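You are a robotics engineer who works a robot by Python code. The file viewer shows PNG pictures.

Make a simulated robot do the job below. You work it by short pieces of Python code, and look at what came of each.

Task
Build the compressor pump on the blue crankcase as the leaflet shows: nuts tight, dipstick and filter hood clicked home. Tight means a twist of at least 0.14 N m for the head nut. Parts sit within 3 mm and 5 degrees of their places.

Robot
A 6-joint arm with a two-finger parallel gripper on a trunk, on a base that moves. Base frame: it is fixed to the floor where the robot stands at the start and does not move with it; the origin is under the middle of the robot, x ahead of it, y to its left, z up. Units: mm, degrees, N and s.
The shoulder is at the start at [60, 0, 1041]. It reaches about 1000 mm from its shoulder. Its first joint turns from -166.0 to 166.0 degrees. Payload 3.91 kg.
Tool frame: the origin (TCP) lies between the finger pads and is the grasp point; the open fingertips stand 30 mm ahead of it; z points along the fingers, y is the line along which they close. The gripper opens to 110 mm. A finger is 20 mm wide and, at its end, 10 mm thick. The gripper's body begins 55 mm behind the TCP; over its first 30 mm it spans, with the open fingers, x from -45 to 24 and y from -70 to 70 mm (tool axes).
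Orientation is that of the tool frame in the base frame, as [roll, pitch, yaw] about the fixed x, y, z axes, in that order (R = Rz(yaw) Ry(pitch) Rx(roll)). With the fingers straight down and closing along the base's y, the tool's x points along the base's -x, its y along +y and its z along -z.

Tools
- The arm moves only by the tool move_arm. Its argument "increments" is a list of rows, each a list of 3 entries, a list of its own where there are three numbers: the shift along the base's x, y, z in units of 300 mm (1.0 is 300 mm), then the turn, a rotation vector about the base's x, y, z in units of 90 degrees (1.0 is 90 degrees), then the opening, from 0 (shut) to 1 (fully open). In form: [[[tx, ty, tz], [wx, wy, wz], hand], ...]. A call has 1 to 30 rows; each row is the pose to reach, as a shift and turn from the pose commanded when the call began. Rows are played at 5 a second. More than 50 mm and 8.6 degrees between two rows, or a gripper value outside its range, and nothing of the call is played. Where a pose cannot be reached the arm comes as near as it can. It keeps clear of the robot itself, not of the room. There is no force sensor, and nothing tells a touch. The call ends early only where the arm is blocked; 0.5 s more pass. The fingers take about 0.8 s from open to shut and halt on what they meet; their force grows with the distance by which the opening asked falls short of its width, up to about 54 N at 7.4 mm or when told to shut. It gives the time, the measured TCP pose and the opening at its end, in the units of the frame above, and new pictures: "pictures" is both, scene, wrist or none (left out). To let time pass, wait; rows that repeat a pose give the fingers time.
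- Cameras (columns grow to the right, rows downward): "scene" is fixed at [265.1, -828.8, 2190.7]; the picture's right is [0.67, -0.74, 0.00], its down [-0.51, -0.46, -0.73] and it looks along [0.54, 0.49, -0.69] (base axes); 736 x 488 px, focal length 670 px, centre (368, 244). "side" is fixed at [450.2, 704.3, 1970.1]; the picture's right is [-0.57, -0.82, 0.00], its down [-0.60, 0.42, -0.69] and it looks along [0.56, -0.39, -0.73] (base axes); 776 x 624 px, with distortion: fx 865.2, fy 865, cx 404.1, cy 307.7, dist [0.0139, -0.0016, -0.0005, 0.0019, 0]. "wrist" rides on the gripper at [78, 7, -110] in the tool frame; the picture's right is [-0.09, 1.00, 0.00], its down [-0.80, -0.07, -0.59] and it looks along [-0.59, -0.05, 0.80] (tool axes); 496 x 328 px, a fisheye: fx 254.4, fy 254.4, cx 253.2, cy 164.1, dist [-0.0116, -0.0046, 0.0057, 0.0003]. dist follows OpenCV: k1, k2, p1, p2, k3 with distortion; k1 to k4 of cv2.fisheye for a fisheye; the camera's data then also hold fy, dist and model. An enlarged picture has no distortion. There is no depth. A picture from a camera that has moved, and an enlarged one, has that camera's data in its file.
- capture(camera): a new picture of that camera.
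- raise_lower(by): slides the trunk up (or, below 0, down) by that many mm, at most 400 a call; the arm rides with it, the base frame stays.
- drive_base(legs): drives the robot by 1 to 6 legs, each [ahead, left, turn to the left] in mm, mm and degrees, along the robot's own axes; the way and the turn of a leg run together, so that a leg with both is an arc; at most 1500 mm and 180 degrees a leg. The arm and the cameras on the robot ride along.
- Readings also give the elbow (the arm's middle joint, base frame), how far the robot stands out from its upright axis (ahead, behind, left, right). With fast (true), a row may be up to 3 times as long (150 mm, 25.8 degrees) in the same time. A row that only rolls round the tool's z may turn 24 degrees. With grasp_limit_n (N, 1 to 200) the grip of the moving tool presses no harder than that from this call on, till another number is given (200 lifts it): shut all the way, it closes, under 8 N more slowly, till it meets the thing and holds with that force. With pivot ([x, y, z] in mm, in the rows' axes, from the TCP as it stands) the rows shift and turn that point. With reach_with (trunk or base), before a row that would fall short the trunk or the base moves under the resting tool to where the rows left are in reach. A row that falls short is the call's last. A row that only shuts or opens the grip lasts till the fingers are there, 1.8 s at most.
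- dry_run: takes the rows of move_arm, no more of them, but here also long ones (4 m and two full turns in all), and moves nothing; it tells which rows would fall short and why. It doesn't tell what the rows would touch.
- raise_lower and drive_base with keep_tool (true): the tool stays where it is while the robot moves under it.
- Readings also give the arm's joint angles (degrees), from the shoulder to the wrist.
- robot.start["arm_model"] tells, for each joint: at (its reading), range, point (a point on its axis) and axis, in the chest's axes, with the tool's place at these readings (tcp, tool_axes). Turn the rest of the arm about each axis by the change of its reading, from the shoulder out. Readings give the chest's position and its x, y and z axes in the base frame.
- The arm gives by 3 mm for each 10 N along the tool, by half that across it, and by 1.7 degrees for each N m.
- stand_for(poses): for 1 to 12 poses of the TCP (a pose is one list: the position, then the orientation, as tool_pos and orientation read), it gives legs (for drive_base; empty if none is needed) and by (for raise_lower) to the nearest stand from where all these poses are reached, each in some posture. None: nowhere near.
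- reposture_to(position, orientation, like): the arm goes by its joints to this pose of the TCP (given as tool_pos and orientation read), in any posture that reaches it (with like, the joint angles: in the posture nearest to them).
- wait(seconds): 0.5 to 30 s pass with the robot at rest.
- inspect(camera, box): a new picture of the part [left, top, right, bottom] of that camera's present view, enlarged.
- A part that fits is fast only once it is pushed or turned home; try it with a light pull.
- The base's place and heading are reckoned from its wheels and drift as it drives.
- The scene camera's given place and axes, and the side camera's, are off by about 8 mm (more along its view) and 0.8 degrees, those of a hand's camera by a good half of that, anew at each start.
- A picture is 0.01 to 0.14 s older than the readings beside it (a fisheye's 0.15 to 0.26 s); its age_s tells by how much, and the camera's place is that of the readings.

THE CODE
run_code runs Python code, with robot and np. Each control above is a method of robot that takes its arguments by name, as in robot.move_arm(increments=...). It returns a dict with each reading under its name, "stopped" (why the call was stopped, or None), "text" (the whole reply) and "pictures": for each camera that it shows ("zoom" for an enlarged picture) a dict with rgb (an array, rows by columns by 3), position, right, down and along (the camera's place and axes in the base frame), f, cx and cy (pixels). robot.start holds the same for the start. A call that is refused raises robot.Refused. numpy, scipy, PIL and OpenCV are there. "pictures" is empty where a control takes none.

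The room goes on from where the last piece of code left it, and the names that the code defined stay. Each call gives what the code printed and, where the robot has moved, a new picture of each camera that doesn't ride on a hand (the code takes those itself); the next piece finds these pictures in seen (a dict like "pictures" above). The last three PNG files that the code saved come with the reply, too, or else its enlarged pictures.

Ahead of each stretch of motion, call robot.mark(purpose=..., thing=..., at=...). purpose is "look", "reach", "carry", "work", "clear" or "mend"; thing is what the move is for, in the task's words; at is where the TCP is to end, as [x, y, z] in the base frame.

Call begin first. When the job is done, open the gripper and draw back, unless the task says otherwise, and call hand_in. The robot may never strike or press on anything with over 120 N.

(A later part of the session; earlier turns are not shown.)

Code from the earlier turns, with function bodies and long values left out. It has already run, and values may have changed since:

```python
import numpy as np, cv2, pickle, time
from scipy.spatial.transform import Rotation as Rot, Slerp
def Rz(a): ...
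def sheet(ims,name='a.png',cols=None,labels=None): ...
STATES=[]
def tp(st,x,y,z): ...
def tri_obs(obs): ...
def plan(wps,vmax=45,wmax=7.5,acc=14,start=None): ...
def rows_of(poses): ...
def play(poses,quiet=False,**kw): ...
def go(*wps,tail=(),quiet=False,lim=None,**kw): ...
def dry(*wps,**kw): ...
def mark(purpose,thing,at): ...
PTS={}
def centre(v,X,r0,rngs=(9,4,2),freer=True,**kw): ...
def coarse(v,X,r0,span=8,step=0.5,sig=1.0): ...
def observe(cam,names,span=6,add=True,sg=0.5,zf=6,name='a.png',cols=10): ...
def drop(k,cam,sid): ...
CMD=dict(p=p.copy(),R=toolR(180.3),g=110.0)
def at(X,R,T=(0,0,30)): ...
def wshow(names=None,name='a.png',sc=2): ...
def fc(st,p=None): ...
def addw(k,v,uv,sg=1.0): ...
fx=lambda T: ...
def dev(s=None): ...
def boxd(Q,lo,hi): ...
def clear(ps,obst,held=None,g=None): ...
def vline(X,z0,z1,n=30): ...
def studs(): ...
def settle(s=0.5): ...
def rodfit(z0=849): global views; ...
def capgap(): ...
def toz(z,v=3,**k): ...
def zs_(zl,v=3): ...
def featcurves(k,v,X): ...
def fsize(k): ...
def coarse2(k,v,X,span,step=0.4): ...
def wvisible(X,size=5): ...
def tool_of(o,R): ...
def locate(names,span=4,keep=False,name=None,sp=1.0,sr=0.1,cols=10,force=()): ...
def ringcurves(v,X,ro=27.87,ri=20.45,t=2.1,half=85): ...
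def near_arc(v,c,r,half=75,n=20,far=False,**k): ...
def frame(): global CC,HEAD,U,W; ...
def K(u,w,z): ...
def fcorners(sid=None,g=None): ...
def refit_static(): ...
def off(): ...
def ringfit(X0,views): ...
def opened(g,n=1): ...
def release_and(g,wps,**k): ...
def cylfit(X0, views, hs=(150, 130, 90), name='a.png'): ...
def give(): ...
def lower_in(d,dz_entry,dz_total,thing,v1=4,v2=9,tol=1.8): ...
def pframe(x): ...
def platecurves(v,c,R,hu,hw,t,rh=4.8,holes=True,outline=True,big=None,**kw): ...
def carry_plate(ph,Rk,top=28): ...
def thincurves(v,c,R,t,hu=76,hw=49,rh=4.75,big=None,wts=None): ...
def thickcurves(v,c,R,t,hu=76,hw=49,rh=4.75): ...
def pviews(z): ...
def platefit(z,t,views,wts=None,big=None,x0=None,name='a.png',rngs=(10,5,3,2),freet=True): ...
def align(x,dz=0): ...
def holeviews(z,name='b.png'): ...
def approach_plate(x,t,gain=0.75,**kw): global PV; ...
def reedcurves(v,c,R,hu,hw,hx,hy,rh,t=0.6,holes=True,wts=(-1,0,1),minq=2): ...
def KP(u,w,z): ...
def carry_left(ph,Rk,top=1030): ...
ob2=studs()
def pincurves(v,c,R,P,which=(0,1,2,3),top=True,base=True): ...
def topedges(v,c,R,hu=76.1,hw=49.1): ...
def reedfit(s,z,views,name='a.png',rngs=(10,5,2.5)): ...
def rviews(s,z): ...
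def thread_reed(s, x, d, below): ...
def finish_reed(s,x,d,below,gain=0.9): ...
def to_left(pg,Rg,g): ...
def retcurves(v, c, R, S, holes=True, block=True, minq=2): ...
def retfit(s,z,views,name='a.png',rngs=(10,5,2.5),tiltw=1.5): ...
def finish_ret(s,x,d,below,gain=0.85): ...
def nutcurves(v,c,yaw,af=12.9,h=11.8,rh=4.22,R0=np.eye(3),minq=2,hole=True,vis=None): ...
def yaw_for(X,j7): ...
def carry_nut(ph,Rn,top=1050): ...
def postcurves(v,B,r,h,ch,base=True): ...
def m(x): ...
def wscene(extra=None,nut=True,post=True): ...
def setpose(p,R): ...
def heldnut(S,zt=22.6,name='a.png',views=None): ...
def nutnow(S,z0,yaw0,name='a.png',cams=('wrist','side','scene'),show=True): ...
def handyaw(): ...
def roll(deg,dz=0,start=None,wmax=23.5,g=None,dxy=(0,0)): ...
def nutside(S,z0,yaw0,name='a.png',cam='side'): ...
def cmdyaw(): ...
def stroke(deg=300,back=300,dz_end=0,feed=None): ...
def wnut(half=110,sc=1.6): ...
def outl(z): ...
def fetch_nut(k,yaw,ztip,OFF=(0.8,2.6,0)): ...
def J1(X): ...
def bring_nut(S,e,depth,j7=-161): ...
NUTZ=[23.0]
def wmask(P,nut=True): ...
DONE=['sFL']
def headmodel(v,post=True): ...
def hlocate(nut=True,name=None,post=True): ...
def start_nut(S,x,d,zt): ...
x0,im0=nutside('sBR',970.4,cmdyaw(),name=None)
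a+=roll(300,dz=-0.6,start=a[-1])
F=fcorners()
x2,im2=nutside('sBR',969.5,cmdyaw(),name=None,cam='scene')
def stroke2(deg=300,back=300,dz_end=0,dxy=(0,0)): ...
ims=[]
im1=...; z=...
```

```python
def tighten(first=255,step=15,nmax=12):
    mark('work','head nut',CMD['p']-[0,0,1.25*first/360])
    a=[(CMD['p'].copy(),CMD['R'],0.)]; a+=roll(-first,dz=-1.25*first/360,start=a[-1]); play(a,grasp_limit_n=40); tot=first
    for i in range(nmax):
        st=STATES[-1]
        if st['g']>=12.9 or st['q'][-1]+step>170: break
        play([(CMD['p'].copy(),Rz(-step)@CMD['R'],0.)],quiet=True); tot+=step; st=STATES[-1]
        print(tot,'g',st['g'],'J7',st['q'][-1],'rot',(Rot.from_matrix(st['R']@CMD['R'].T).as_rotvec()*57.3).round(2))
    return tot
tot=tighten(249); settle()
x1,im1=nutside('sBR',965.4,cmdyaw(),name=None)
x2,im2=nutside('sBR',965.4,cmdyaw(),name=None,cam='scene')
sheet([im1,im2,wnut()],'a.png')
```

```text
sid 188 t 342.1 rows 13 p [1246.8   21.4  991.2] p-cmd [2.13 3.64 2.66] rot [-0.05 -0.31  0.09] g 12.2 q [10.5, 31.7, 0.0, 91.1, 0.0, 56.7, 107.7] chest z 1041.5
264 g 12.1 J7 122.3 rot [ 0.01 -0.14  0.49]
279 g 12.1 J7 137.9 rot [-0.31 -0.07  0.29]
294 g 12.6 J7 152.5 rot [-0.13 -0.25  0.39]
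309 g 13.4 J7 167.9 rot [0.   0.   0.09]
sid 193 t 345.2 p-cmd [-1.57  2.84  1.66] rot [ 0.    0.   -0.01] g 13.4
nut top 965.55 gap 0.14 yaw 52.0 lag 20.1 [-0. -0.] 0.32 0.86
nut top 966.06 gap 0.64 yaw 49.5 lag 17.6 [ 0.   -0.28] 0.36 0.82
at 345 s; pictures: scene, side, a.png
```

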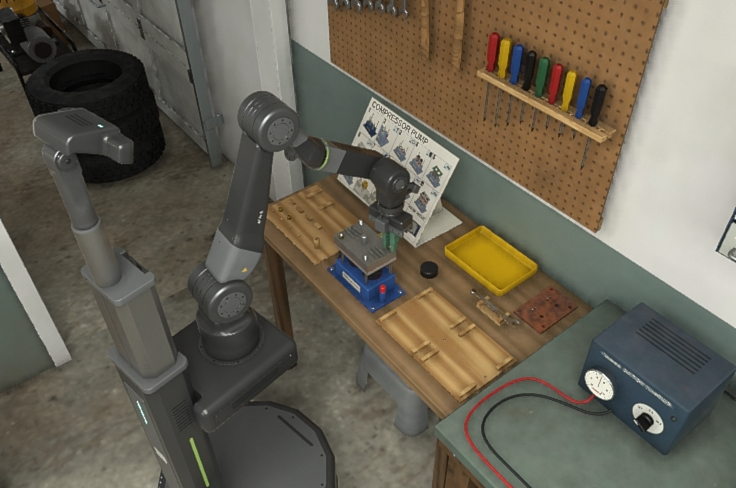

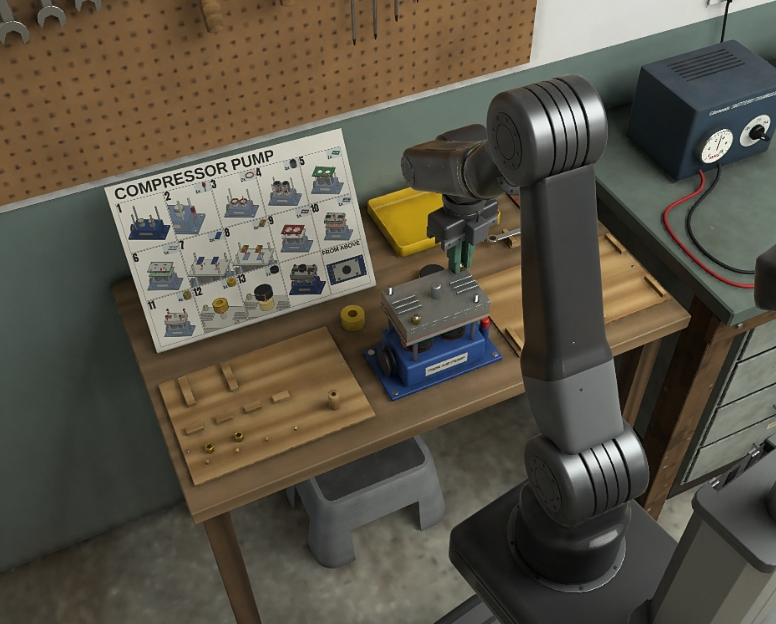

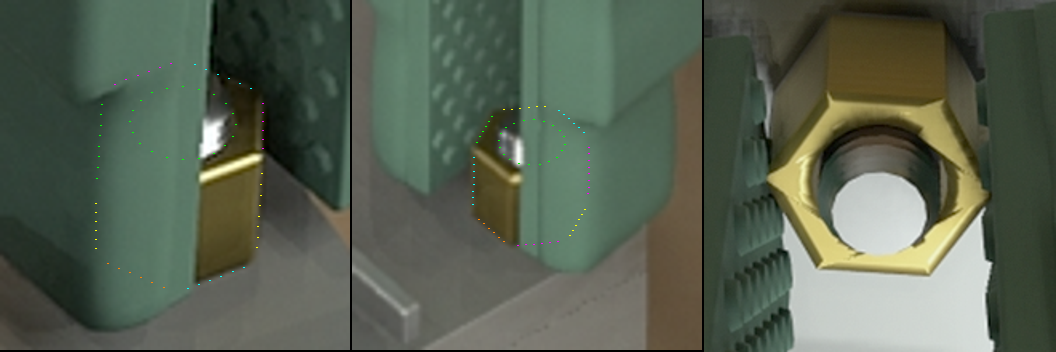

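```python
DONE.append('sBR')
for i in range(163,178):
    st=STATES[i]; c=st['cmd']; print(i,st['t'],c['p'],round(np.degrees(np.arctan2(c['R'][1,0],c['R'][0,0]))%360,1),c['g'],st['g'],st['q'][-1])
print(NUTZ, J1(PTS['sFR']),J1(PTS['sBL']),J1(PTS['nut2']),PTS['nut2'],PTS['nut1'])
print(np.degrees(np.arctan2(CMD['R'][1,0],CMD['R'][0,0])))
print(ob2)
```

```text
163 280.0 [1189.89  147.73  988.3 ] 123.0 0.0 12.3 63.4
164 280.8 [1189.89  147.73  988.3 ] 108.0 0.0 12.5 78.2
165 281.7 [1189.89  147.73  988.3 ] 93.0 0.0 13.5 93.8
166 282.5 [1189.89  147.73  988.3 ] 93.0 22.0 21.5 94.1
167 293.2 [1238.41  417.06  841.2 ] 349.6 24.0 23.7 -131.7
168 293.7 [1238.41  417.06  841.2 ] 349.6 24.0 23.7 -131.7
169 295.4 [1237.96  417.32  839.91] 349.6 0.0 12.1 -132.4
170 300.3 [1245.59   17.73 1008.7 ] 330.9 0.0 12.1 -161.5
171 300.8 [1245.59   17.73 1008.7 ] 330.9 0.0 12.1 -161.5
172 301.7 [1245.06   16.7  1006.48] 330.9 0.0 12.1 -161.7
173 302.2 [1245.06   16.7  1006.48] 330.9 0.0 12.1 -161.7
174 303.2 [1244.68   16.95 1002.35] 330.9 0.0 12.1 -161.1
175 303.7 [1244.68   16.95 1002.35] 330.9 0.0 12.1 -161.1
176 304.6 [1244.67   16.96  992.91] 330.9 0.0 12.1 -161.1
177 305.1 [1244.67   16.96  992.91] 330.9 0.0 12.1 -161.1
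[23.6] 8.910992058159234 -5.6871587691834655 -39.20213492830543 [1256.71  454.12  816.7 ] [1264.29  502.81  816.7 ]
1.9103179182224574
{'sBL': (array([[1268.05,  148.5 ,  858.  ],
       [1268.05,  148.5 ,  861.69],
       [1268.05,  148.5 ,  865.38],
       [1268.05,  148.5 ,  869.07],
       [1268.05,  148.5 ,  872.76],
       [1268.05,  148.5 ,  876.45],
       [1268.05,  148.5 ,  880.14],
       [1268.05,  148.5 ,  883.83],
       [1268.05,  148.5 ,  887.52],
       [1268.05,  148.5 ,  891.21],
       [1268.05,  148.5 ,  894.9 ],
       [1268.05,  148.5 ,  898.59],
       [1268.05,  148.5 ,  902.28],
       [1268.05,  148.5 ,  905.97],
       [1268.05,  148.5 ,  909.66],
       [1268.05,  148.5 ,  913.34],
       [1268.05,  148.5 ,  917.03],
       [1268.05,  148.5 ,  920.72],
       [1268.05,  148.5 ,  924.41],
       [1268.05,  148.5 ,  928.1 ],
       [1268.05,  148.5 ,  931.79],
       [1268.05,  148.5 ,  935.48],
       [1268.05,  148.5 ,  939.17],
       [1268.05,  148.5 ,  942.86],
       [1268.05,  148.5 ,  946.55],
       [1268.05,  148.5 ,  950.24],
       [1268.05,  148.5 ,  953.93],
       [1268.05,  148.5 ,  957.62],
       [1268.05,  148.5 ,  961.31],
       [1268.05,  148.5 ,  965.  ]]), 4), 'sBR': (array([[1246.49,   20.13,  858.  ],
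       [1246.49,   20.13,  861.69],
       [1246.49,   20.13,  865.38],
       [1246.49,   20.13,  869.07],
       [1246.49,   20.13,  872.76],
       [1246.49,   20.13,  876.45],
       [1246.49,   20.13,  880.14],
       [1246.49,   20.13,  883.83],
       [1246.49,   20.13,  887.52],
       [1246.49,   20.13,  891.21],
       [1246.49,   20.13,  894.9 ],
       [1246.49,   20.13,  898.59],
       [1246.49,   20.13,  902.28],
       [1246.49,   20.13,  905.97],
       [1246.49,   20.13,  909.66],
       [1246.49,   20.13,  913.34],
       [1246.49,   20.13,  917.03],
       [1246.49,   20.13,  920.72],
       [1246.49,   20.13,  924.41],
       [1246.49,   20.13,  928.1 ],
       [1246.49,   20.13,  931.79],
       [1246.49,   20.13,  935.48],
       [1246.49,   20.13,  939.17],
       [1246.49,   20.13,  942.86],
       [1246.49,   20.13,  946.55],
       [1246.49,   20.13,  950.24],
       [1246.49,   20.13,  953.93],
       [1246.49,   20.13,  957.62],
       [1246.49,   20.13,  961.31],
       [1246.49,   20.13,  965.  ]]), 4), 'sFL': (array([[1191.19,  150.33,  858.  ],
       [1191.19,  150.33,  861.69],
       [1191.19,  150.33,  865.38],
       [1191.19,  150.33,  869.07],
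       [1191.19,  150.33,  872.76],
       [1191.19,  150.33,  876.45],
       [1191.19,  150.33,  880.14],
       [1191.19,  150.33,  883.83],
       [1191.19,  150.33,  887.52],
       [1191.19,  150.33,  891.21],
       [1191.19,  150.33,  894.9 ],
       [1191.19,  150.33,  898.59],
       [1191.19,  150.33,  902.28],
       [1191.19,  150.33,  905.97],
       [1191.19,  150.33,  909.66],
       [1191.19,  150.33,  913.34],
       [1191.19,  150.33,  917.03],
       [1191.19,  150.33,  920.72],
       [1191.19,  150.33,  924.41],
       [1191.19,  150.33,  928.1 ],
       [1191.19,  150.33,  931.79],
       [1191.19,  150.33,  935.48],
       [1191.19,  150.33,  939.17],
       [1191.19,  150.33,  942.86],
       [1191.19,  150.33,  946.55],
       [1191.19,  150.33,  950.24],
       [1191.19,  150.33,  953.93],
       [1191.19,  150.33,  957.62],
       [1191.19,  150.33,  961.31],
       [1191.19,  150.33,  965.  ]]), 4), 'sFR': (array([[1173.34,   43.66,  858.  ],
       [1173.34,   43.66,  861.69],
       [1173.34,   43.66,  865.38],
       [1173.34,   43.66,  869.07],
       [1173.34,   43.66,  872.76],
       [1173.34,   43.66,  876.45],
       [1173.34,   43.66,  880.14],
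       [1173.34,   43.66,  883.83],
       [1173.34,   43.66,  887.52],
       [1173.34,   43.66,  891.21],
       [1173.34,   43.66,  894.9 ],
       [1173.34,   43.66,  898.59],
       [1173.34,   43.66,  902.28],
       [1173.34,   43.66,  905.97],
       [1173.34,   43.66,  909.66],
       [1173.34,   43.66,  913.34],
       [1173.34,   43.66,  917.03],
       [1173.34,   43.66,  920.72],
       [1173.34,   43.66,  924.41],
       [1173.34,   43.66,  928.1 ],
       [1173.34,   43.66,  931.79],
       [1173.34,   43.66,  935.48],
       [1173.34,   43.66,  939.17],
       [1173.34,   43.66,  942.86],
       [1173.34,   43.66,  946.55],
       [1173.34,   43.66,  950.24],
       [1173.34,   43.66,  953.93],
       [1173.34,   43.66,  957.62],
       [1173.34,   43.66,  961.31],
       [1173.34,   43.66,  965.  ]]), 4), 'post': (array([[1219.77,   90.65,  950.  ],
       [1219.77,   90.65,  951.03],
       [1219.77,   90.65,  952.07],
       [1219.77,   90.65,  953.1 ],
       [1219.77,   90.65,  954.14],
       [1219.77,   90.65,  955.17],
       [1219.77,   90.65,  956.21],
       [1219.77,   90.65,  957.24],
       [1219.77,   90.65,  958.28],
       [1219.77,   90.65,  959.31],
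       [1219.77,   90.65,  960.34],
       [1219.77,   90.65,  961.38],
       [1219.77,   90.65,  962.41],
       [1219.77,   90.65,  963.45],
       [1219.77,   90.65,  964.48],
       [1219.77,   90.65,  965.52],
       [1219.77,   90.65,  966.55],
       [1219.77,   90.65,  967.59],
       [1219.77,   90.65,  968.62],
       [1219.77,   90.65,  969.66],
       [1219.77,   90.65,  970.69],
       [1219.77,   90.65,  971.72],
       [1219.77,   90.65,  972.76],
       [1219.77,   90.65,  973.79],
       [1219.77,   90.65,  974.83],
       [1219.77,   90.65,  975.86],
       [1219.77,   90.65,  976.9 ],
       [1219.77,   90.65,  977.93],
       [1219.77,   90.65,  978.97],
       [1219.77,   90.65,  980.  ]]), 8), 'holder': (array([[1223.9 ,  292.3 ,  805.  ],
       [1223.9 ,  292.3 ,  806.17],
       [1223.9 ,  292.3 ,  807.34],
       [1223.9 ,  292.3 ,  808.52],
       [1223.9 ,  292.3 ,  809.69],
       [1223.9 ,  292.3 ,  810.86],
       [1223.9 ,  292.3 ,  812.03],
       [1223.9 ,  292.3 ,  813.21],
       [1223.9 ,  292.3 ,  814.38],
       [1223.9 ,  292.3 ,  815.55],
       [1223.9 ,  292.3 ,  816.72],
       [1223.9 ,  292.3 ,  817.9 ],
       [1223.9 ,  292.3 ,  819.07],
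       [1223.9 ,  292.3 ,  820.24],
       [1223.9 ,  292.3 ,  821.41],
       [1223.9 ,  292.3 ,  822.59],
       [1223.9 ,  292.3 ,  823.76],
       [1223.9 ,  292.3 ,  824.93],
       [1223.9 ,  292.3 ,  826.1 ],
       [1223.9 ,  292.3 ,  827.28],
       [1223.9 ,  292.3 ,  828.45],
       [1223.9 ,  292.3 ,  829.62],
       [1223.9 ,  292.3 ,  830.79],
       [1223.9 ,  292.3 ,  831.97],
       [1223.9 ,  292.3 ,  833.14],
       [1223.9 ,  292.3 ,  834.31],
       [1223.9 ,  292.3 ,  835.48],
       [1223.9 ,  292.3 ,  836.66],
       [1223.9 ,  292.3 ,  837.83],
       [1223.9 ,  292.3 ,  839.  ]]), 9)}
at 345 s; pictures: none, as the robot has not moved
```

```python
e=fetch_nut('nut2',297.97,811.0); print(e)
x1,im1=nutside('sBR',965.3,52,name='b.png')
```

```text
clearance [(('post', 'finger'), 31.0), (('sBR', 'finger'), 46.3), (('sBL', 'finger'), 50.4), (('sFL', 'finger'), 60.5), (('sFR', 'finger'), 73.7)]
sid 195 t 357.4 rows 48 p [1255.7  453.5  842.3] p-cmd [-0.21  1.98  1.3 ] rot [ 0.18  0.09 -0.07] g 23.4 q [-38.9, 53.1, 0.0, 82.2, 0.3, 44.7, -78.9] chest z 1042.0
sid 196 t 357.9 p-cmd [-0.51  1.98  1.6 ] rot [ 0.18  0.09 -0.07] g 23.4
locate {'nut2': 0.1} vs reading [ 0.39  0.64  0.22  0.04 -0.03 -0.  ] sd [0.23 0.49 0.92]
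state 196 true-cmd [1.19 2.48 1.23] rot [ 0.11  0.09 -0.  ]
tips [1257.05  454.05  812.23] [1256.71  454.12  816.7 ]
[-0.34  0.07  4.47]
nut top 965.68 gap 0.26 yaw 48.8 lag -3.2 [0.   0.01] 0.32 0.96
at 358 s; pictures: scene, side, a.png, b.png
```

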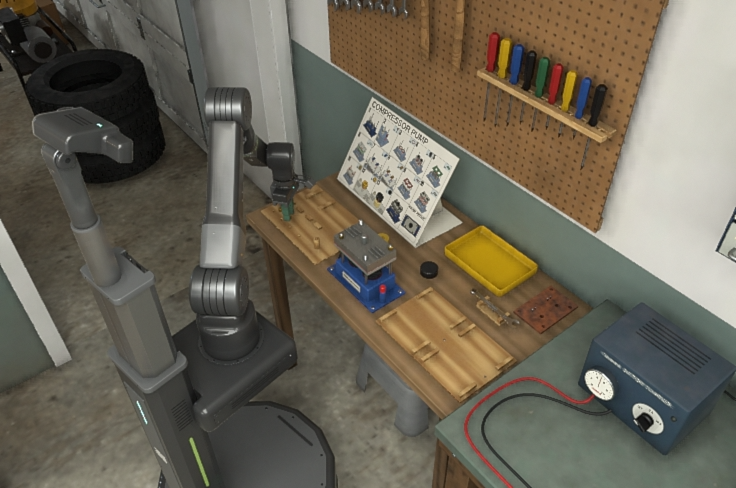

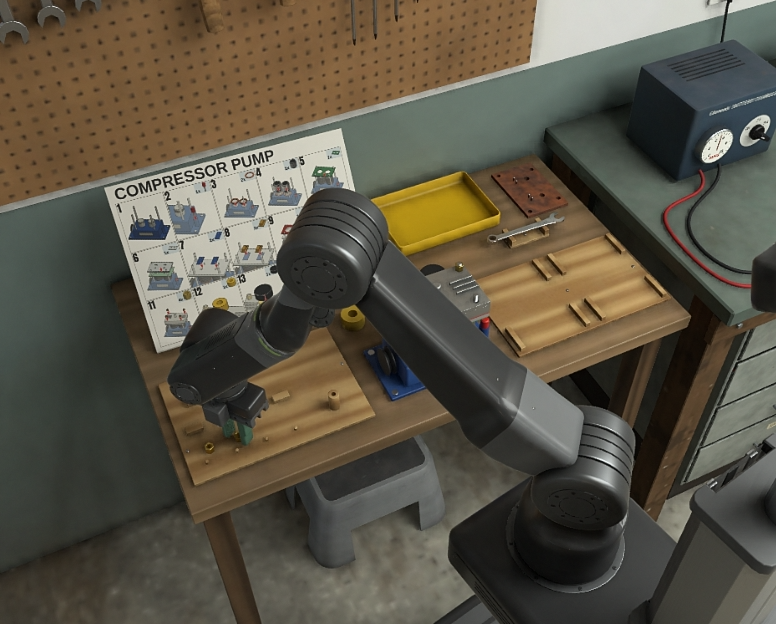

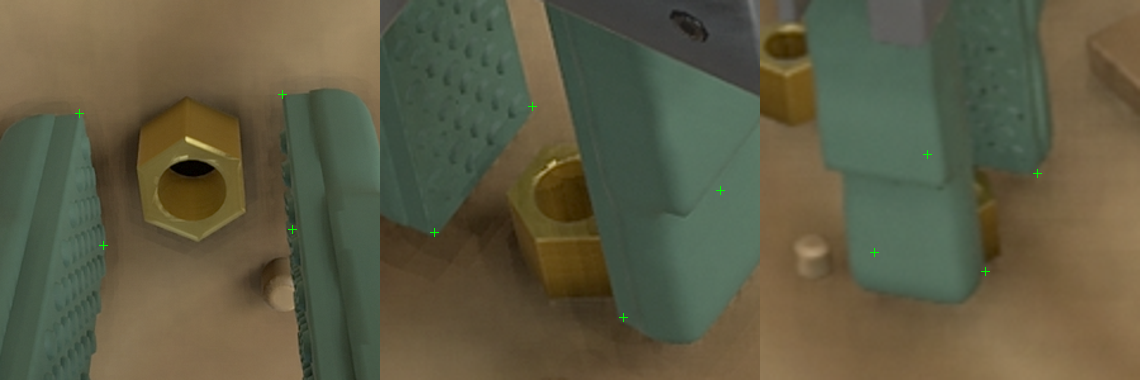

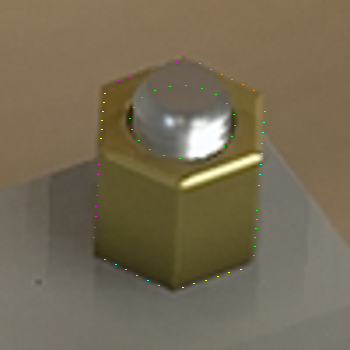

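```python
LEFT=['nut1']; NUTZ[0]=23.6
mark('reach','head nut',CMD['p']+[0.7*e[0],0.7*e[1],e[2]-6.4])
x,d=bring_nut('sFR',e,6.4,j7=-161)
```

```text
sid 197 t 359.3 rows 2 p [1255.2  454.1  840.4] p-cmd [-0.47  2.53  1.33] rot [-0.14  0.26  0.03] g 12.2 q [-38.9, 53.4, 0.0, 82.0, 0.2, 44.9, -78.8] chest z 1041.9
clearance [(('sFR', 'held'), 3.7), (('sFR', 'finger'), 9.9), (('post', 'finger'), 40.0), (('post', 'held'), 43.1), (('sFL', 'held'), 52.0)]
sid 198 t 364.4 rows 20 p [1170.9   43.7 1008.4] p-cmd [-1.54  2.44  0.1 ] rot [-0.09  0.05 -0.19] g 12.2 q [9.0, 21.9, 0.0, 102.6, -0.3, 55.4, -160.9] chest z 1040.9
sid 199 t 364.9 p-cmd [-1.54  2.54 -0.3 ] rot [-0.04  0.14 -0.19] g 12.2
hlocate [ 1.18  0.19  0.51 -0.49 -0.13  0.09] n 321 med 0.11 inl 0.92
state 199 true-cmd [ 0.08  2.46 -0.54] rot [-0.15  0.08 -0.04]
nut [1172.71   43.52  984.42] in tool [ 0.26  0.02 23.35] 0.21 0.82 foot - stud tip [-0.63 -0.14  3.42]
at 365 s; pictures: scene, side, a.png
```

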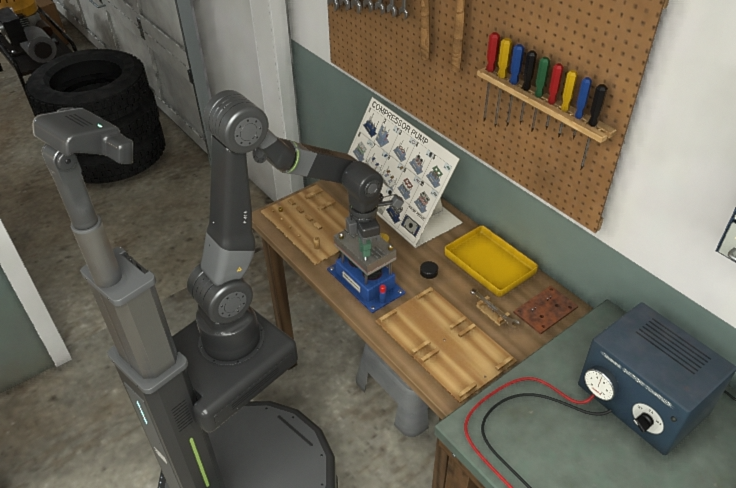

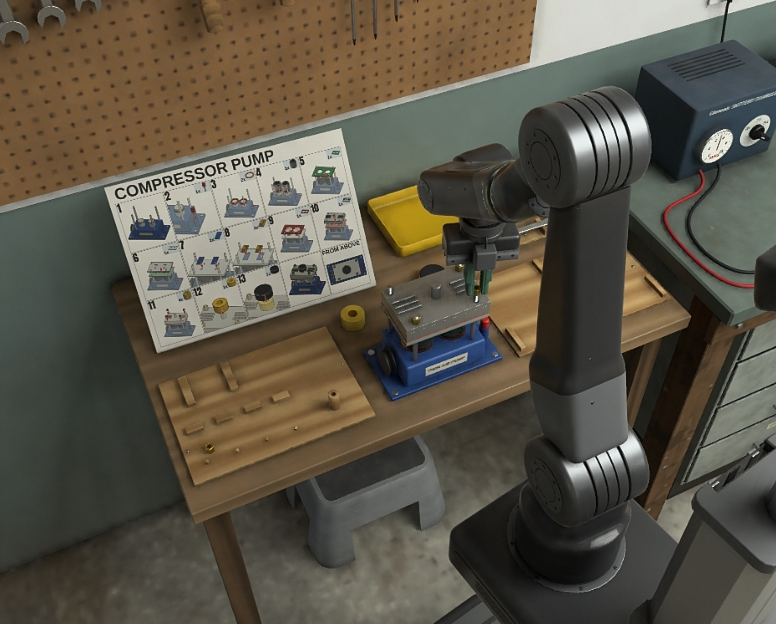

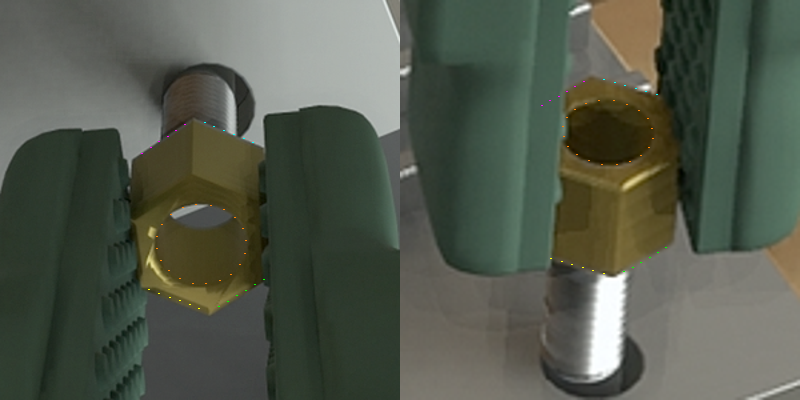

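```python
r=start_nut('sFR',x,d,23.4); print(r, CMD['p'])
x0,im0=nutside('sFR',970.5,cmdyaw(),name='b.png')
```

```text
sid 200 t 366.0 rows 4 p [1172.5   43.4 1001.2] p-cmd [-0.44  2.03 -0.18] rot [-0.04  0.14 -0.19] g 12.2 q [9.0, 22.8, 0.0, 102.9, -0.3, 54.3, -160.8] chest z 1040.8
sid 201 t 366.5 p-cmd [-0.64  2.03 -0.08] rot [-0.04  0.14 -0.19] g 12.2
hlocate [ 0.92  0.49  0.31 -0.34 -0.11  0.71] n 282 med 0.12 inl 0.96
state 201 true-cmd [ 0.94  2.6  -0.21] rot [-0.15  0.14 -0.06]
nut [1174.03   43.78  977.8 ] in tool [ 0.24  0.03 23.38] 0.29 0.84 foot - stud tip [ 0.69  0.12 -3.2 ]
sid 202 t 367.5 rows 4 p [1172.4   42.5  994.9] p-cmd [-0.27  1.18  3.02] rot [-0.04  0.14 -0.19] g 12.2 q [9.1, 23.5, 0.0, 103.4, -0.2, 53.1, -160.9] chest z 1041.0
sid 203 t 368.0 p-cmd [-0.37  1.18  3.02] rot [-0.04  0.14 -0.19] g 12.2
hlocate [ 0.4   0.33 -0.27 -0.17 -0.05  1.04] n 223 med 0.1 inl 0.97
state 203 true-cmd [0.7  2.31 1.69] rot [-0.07  0.09 -0.04]
nut [1173.54   43.51  970.1 ] in tool [ 0.22 -0.01 23.47] 0.32 0.76 foot - stud tip [  0.2   -0.15 -10.9 ]
gap 4.689991751371849
[1173.54   43.51  970.1 ] [1172.67   41.32  991.88]
nut top 970.38 gap 4.97 yaw 7.3 lag 4.9 [0. 0.] 0.29 0.82
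at 368 s; pictures: scene, side, a.png, b.png
```

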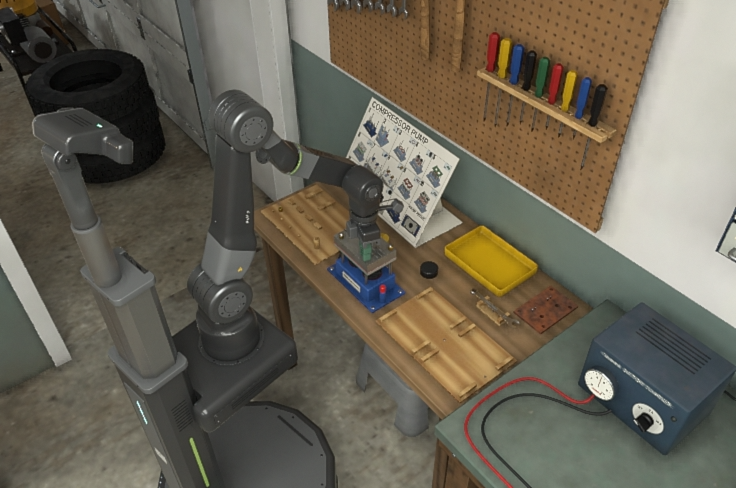

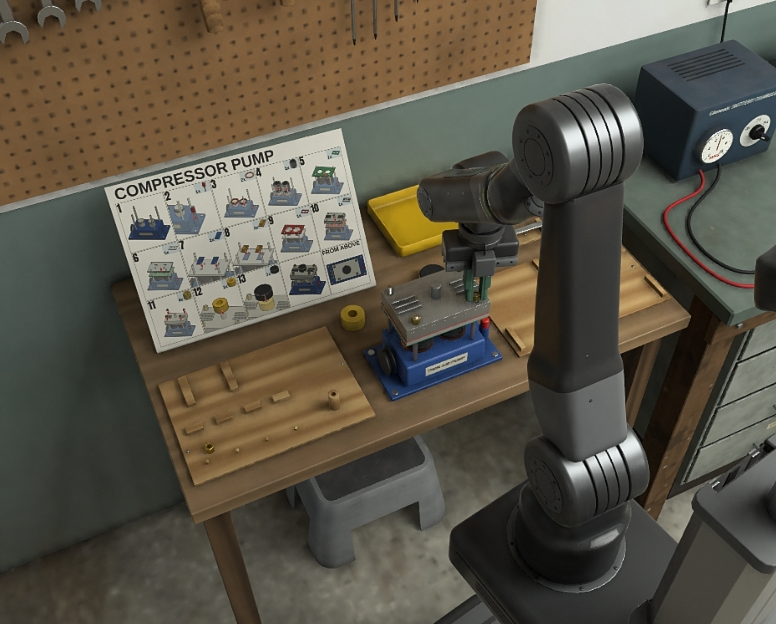

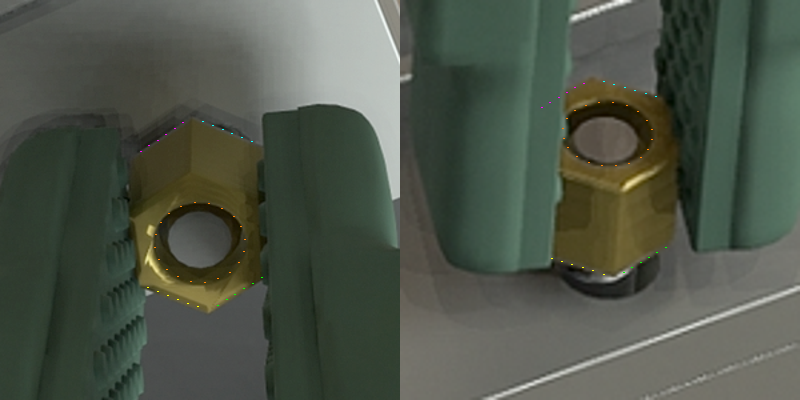

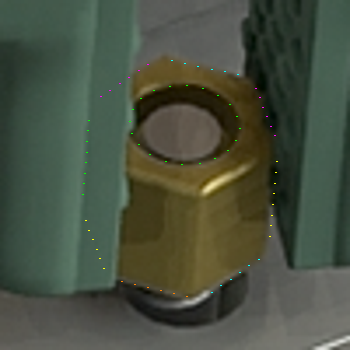

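```python
def rundown(S,z,first=True,dxy0=(0,0)):
    ims=[]
    seq=[(320,991.2-CMD['p'][2]),(300,0),(300,0),(300,-1.8)]
    for i,(deg,dz) in enumerate(seq):
        mark('work','head nut',CMD['p']+[0,0,dz])
        ps=stroke2(deg,300,dz_end=dz,dxy=dxy0 if i==0 else (0,0))
        if i==0: ps=ps[1:]
        r=play(ps,grasp_limit_n=40); settle(); ze=z-1.25*deg/360
        x1,im1=nutside(S,ze,cmdyaw(),name=None); ims.append(im1)
        if r['stopped'] or abs(x1[0]-ze)>0.5 or abs((x1[1]-cmdyaw()+30)%60-30)>9: print('CHECK',i); break
        z=0.5*(x1[0]+ze)
    hlocate(); print('tips',fcorners().mean(0),PTS[S])
    sheet(ims+[wnut()],'a.png')
rundown('sFR',970.45)
```

```text
sid 204 t 374.8 rows 30 p [1172.9   43.7  991.5] p-cmd [0.23 2.38 0.3 ] rot [-0.14  0.15  0.21] g 19.9 q [9.1, 23.7, 0.0, 103.5, -0.1, 52.9, -141.3] chest z 1040.9
sid 205 t 375.3 p-cmd [0.13 2.28 0.4 ] rot [-0.07  0.07 -0.09] g 19.9
nut top 969.14 gap 3.73 yaw 42.3 lag -0.1 [0.15 0.01] 0.25 0.9
sid 206 t 382.8 rows 30 p [1171.5   44.5  991.1] p-cmd [-1.17  3.18 -0.1 ] rot [0.21 0.06 0.31] g 19.9 q [9.0, 23.8, 0.0, 103.7, 0.0, 52.7, -141.4] chest z 1040.8
sid 207 t 383.3 p-cmd [-1.27  3.18 -0.2 ] rot [0.01 0.14 0.11] g 19.9
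nut top 968.28 gap 2.86 yaw 42.1 lag -0.3 [0.01 0.15] 0.22 0.89
sid 208 t 390.6 rows 30 p [1172.    43.5  992. ] p-cmd [-0.67  2.18  0.8 ] rot [-0.13  0.15  0.11] g 19.9 q [8.9, 23.6, 0.0, 103.7, -0.2, 52.8, -140.9] chest z 1040.9
sid 209 t 391.1 p-cmd [-0.77  2.18  0.8 ] rot [-0.13  0.15 -0.09] g 19.9
nut top 967.24 gap 1.83 yaw 43.9 lag 1.5 [0.01 0.11] 0.21 0.9
sid 210 t 398.2 rows 30 p [1170.7   44.3  988.6] p-cmd [-1.97  2.98 -0.8 ] rot [ 0.3   0.27 -0.09] g 19.9 q [9.2, 24.0, 0.0, 103.7, 0.2, 52.4, -141.4] chest z 1040.8
sid 211 t 398.7 p-cmd [-0.87  2.28  1.1 ] rot [0.07 0.07 0.11] g 19.9
nut top 966.28 gap 0.87 yaw 42.8 lag 0.4 [0.01 0.09] 0.33 0.89
hlocate [ 0.61  0.53  0.31 -0.4   0.17  0.82] n 231 med 0.05 inl 0.97
state 211 true-cmd [ 1.06  2.6  -0.05] rot [0.1  0.1  0.21]
tips [1173.68   43.97  959.35] [1173.34   43.66  969.2 ]
at 399 s; pictures: scene, side, a.png
```

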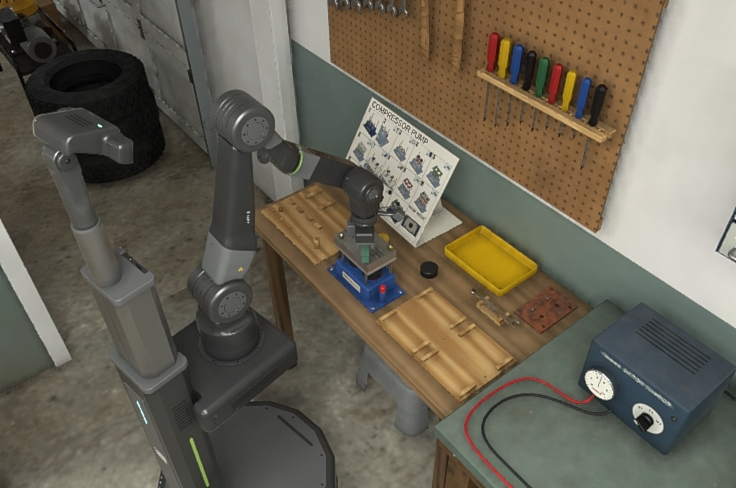

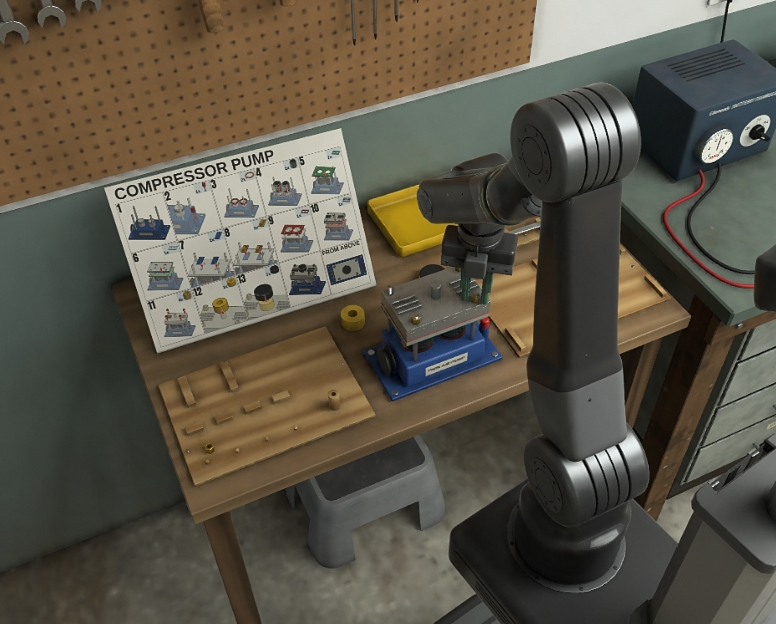

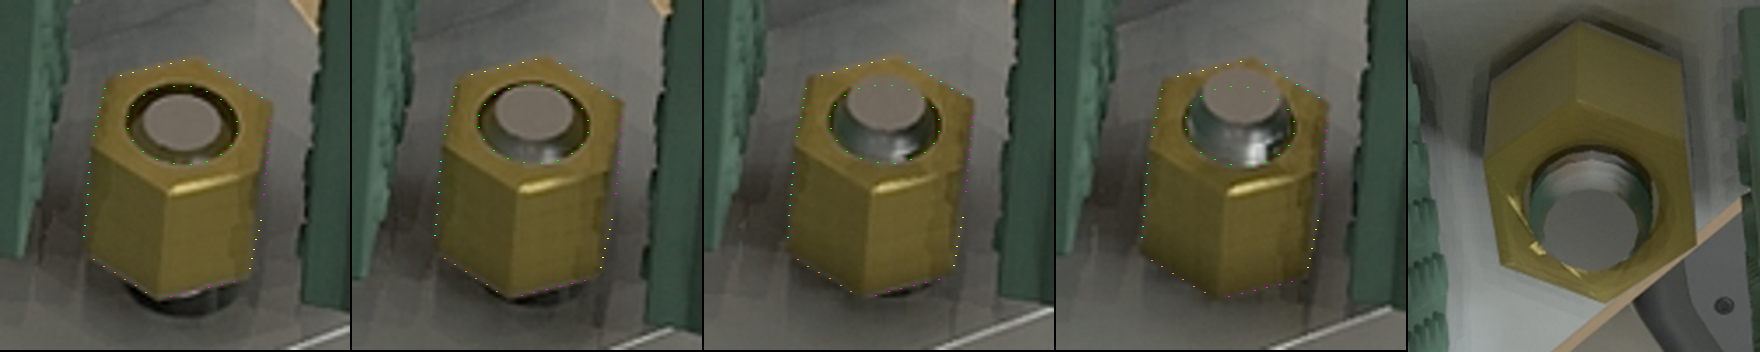

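```python
r=robot.capture(camera='wrist'); from PIL import Image
im=Image.fromarray(r['pictures']['wrist']['rgb']); im=im.resize((im.width*2,im.height*2))
sheet([im,wnut(200,1.6)],'a.png')
```

```text
at 399 s; pictures: a.png
```

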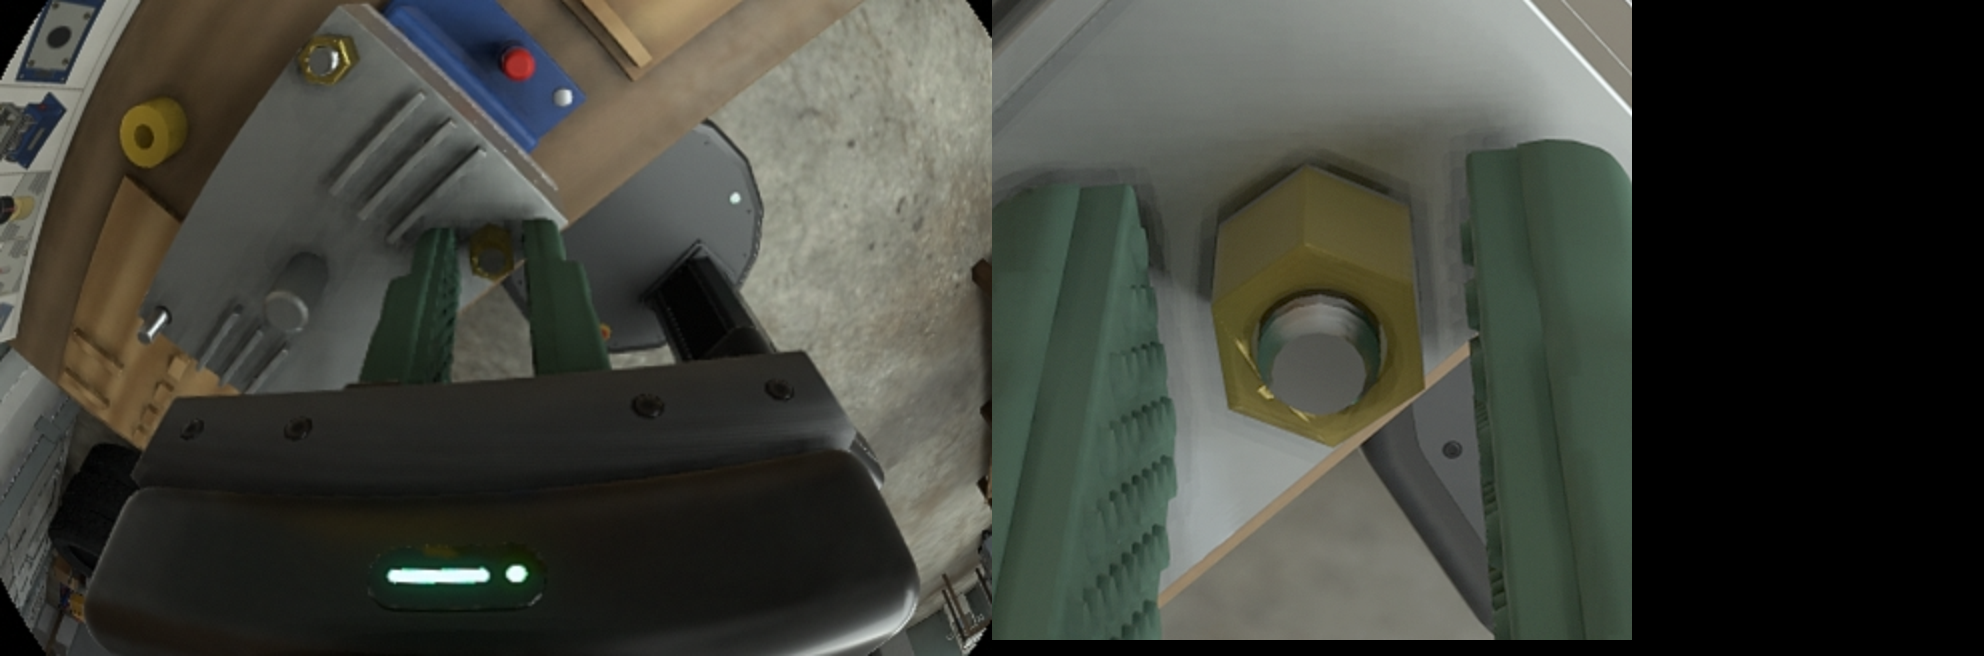

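```python
tot=tighten(264); settle()
x1,im1=nutside('sFR',965.4,cmdyaw(),name=None)
x2,im2=nutside('sFR',965.4,cmdyaw(),name=None,cam='scene')
sheet([im1,im2,wnut()],'a.png')
```

```text
sid 212 t 402.8 rows 14 p [1171.6   43.4  987.6] p-cmd [-1.07  2.08 -0.88] rot [-0.07  0.07  0.31] g 12.3 q [9.2, 24.1, 0.0, 103.8, -0.1, 52.2, 122.5] chest z 1040.8
279 g 12.4 J7 137.2 rot [0.11 0.19 0.51]
294 g 12.5 J7 152.5 rot [-0.22  0.03  0.41]
309 g 13.1 J7 167.4 rot [-0.02  0.4   0.31]
sid 216 t 405.4 p-cmd [-1.37  2.28 -0.58] rot [0.08 0.31 0.41] g 13.1
nut top 965.12 gap -0.29 yaw 46.8 lag 13.4 [0.01 0.01] 0.13 0.9
nut top 965.35 gap -0.07 yaw 54.1 lag 20.7 [ 0.01 -0.02] 0.41 0.87
at 410 s; pictures: scene, side, a.png
```

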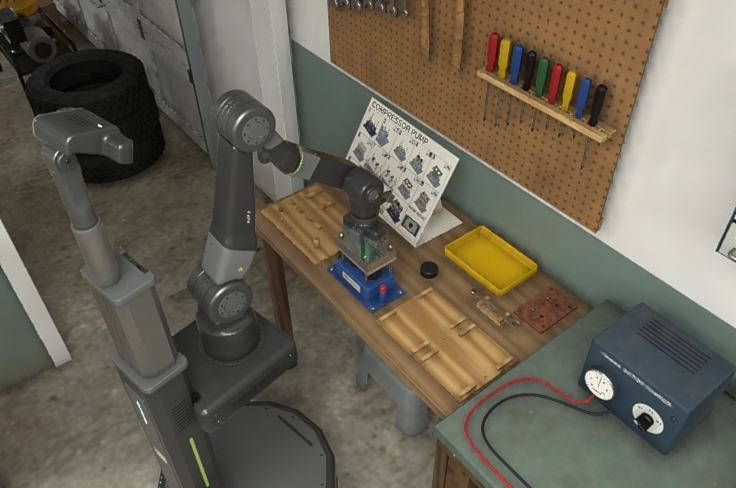

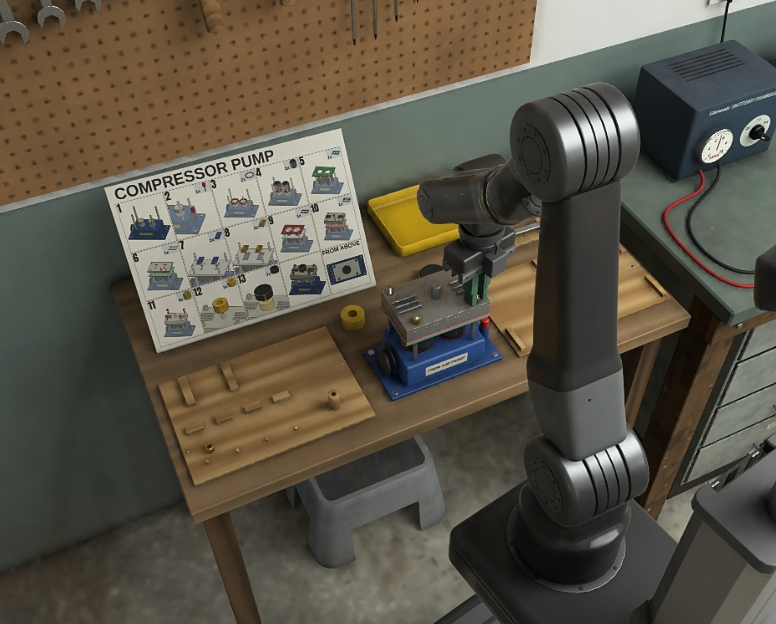

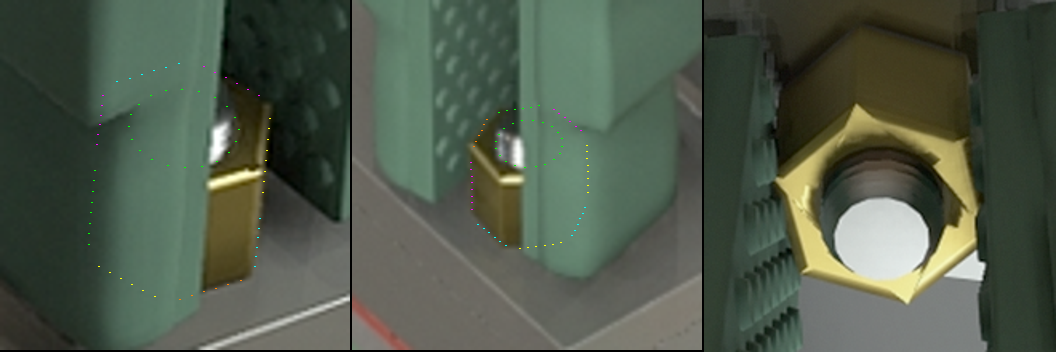

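```python
DONE.append('sFR')
e=fetch_nut('nut1',283.36,810.6); print(e)
```

```text
clearance [(('post', 'finger'), 33.5), (('sFR', 'finger'), 46.2), (('sFL', 'finger'), 50.6), (('sBL', 'finger'), 70.0), (('sBR', 'finger'), 74.4)]
sid 218 t 421.1 rows 46 p [1262.7  503.2  841.7] p-cmd [-0.79  2.99  1.1 ] rot [-0.1  -0.02  0.14] g 23.7 q [-42.2, 55.9, 0.0, 75.7, 0.1, 48.3, -61.0] chest z 1040.8
sid 219 t 421.6 p-cmd [-0.89  2.99  1.2 ] rot [-0.1  -0.02  0.14] g 23.7
locate {'nut1': 0.1} vs reading [ 0.92 -0.29 -0.2  -0.02 -0.06 -0.  ] sd [0.16 0.5  0.9 ]
state 219 true-cmd [0.72 2.2  0.28] rot [ 0.01 -0.01  0.17]
tips [1264.21  502.41  810.88] [1264.29  502.81  816.7 ]
[0.08 0.4  5.82]
at 422 s; pictures: scene, side, a.png
```

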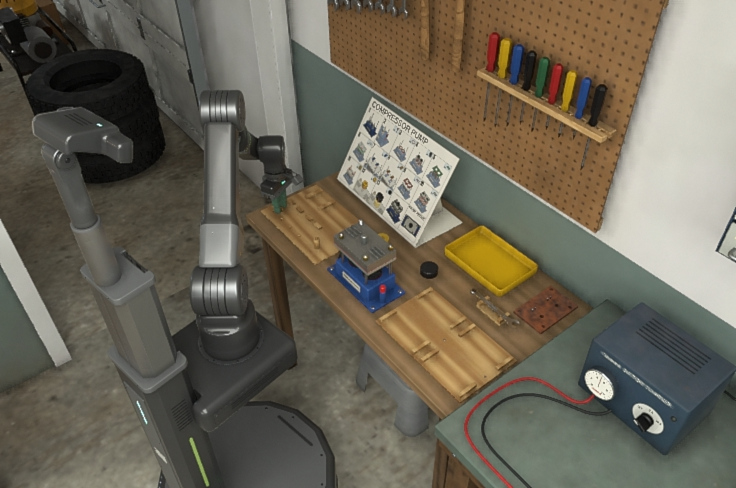

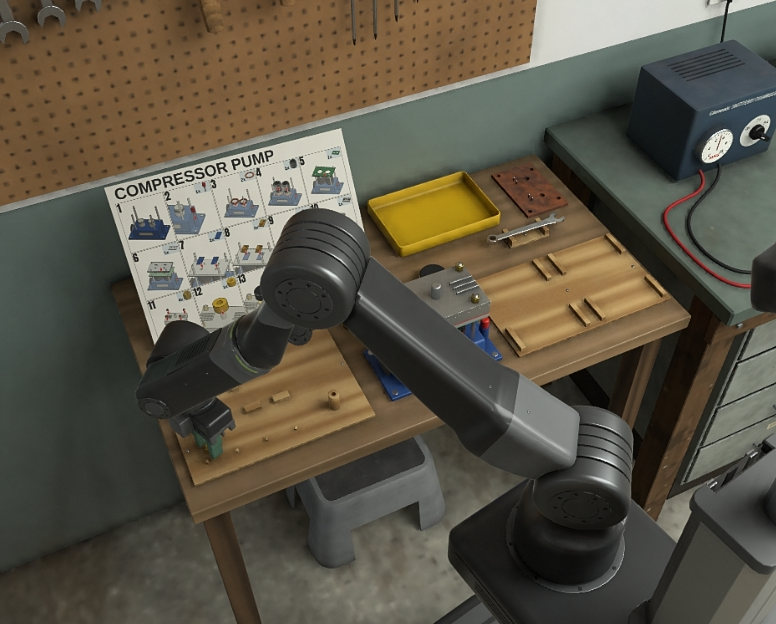

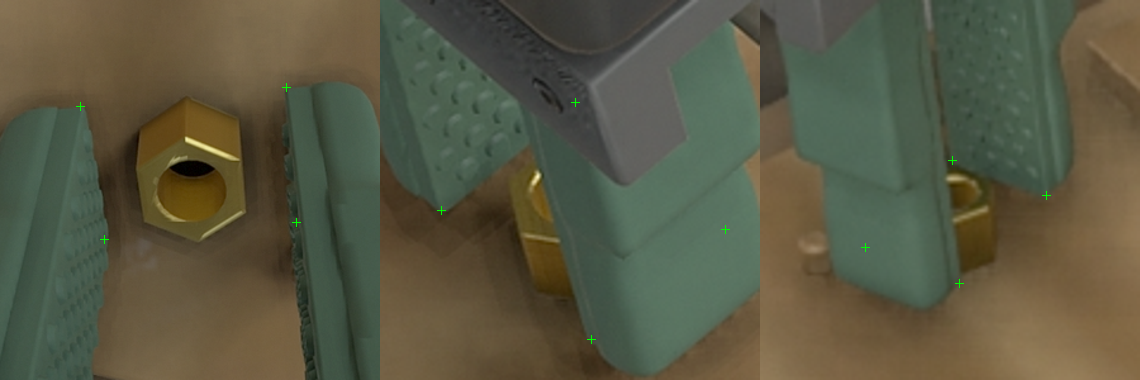

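```python
LEFT=[]; NUTZ[0]=23.6
mark('reach','head nut',CMD['p']+[0.7*e[0],0.7*e[1],e[2]-6.4])
x,d=bring_nut('sBL',e,6.4,j7=-161)
```

```text
sid 220 t 423.1 rows 2 p [1263.2  503.5  840.7] p-cmd [-0.35  3.01  0.68] rot [-0.32  0.03  0.14] g 12.2 q [-42.4, 56.1, 0.0, 75.3, 0.0, 48.8, -60.8] chest z 1040.8
clearance [(('sBL', 'held'), 3.7), (('sBL', 'finger'), 9.9), (('post', 'finger'), 43.9), (('post', 'held'), 55.6), (('sFL', 'finger'), 62.3)]
sid 221 t 428.2 rows 20 p [1265.5  148.3 1010.7] p-cmd [-1.65  2.2   2.4 ] rot [ 0.    0.   -0.29] g 12.2 q [-5.4, 30.0, 0.0, 90.1, 0.0, 59.9, -161.0] chest z 1041.8
sid 222 t 428.7 p-cmd [-2.05  2.3   2.7 ] rot [ 0.    0.   -0.29] g 12.2
hlocate [ 2.12  0.17 -0.03 -0.6   0.09 -0.34] n 309 med 0.33 inl 0.84
state 222 true-cmd [0.56 2.46 1.42] rot [ 0.    0.07 -0.22]
nut [1268.15  148.4   985.61] in tool [ 0.5   0.05 24.11] 0.39 0.78 foot - stud tip [ 0.1  -0.1   4.61]
at 429 s; pictures: scene, side, a.png
```

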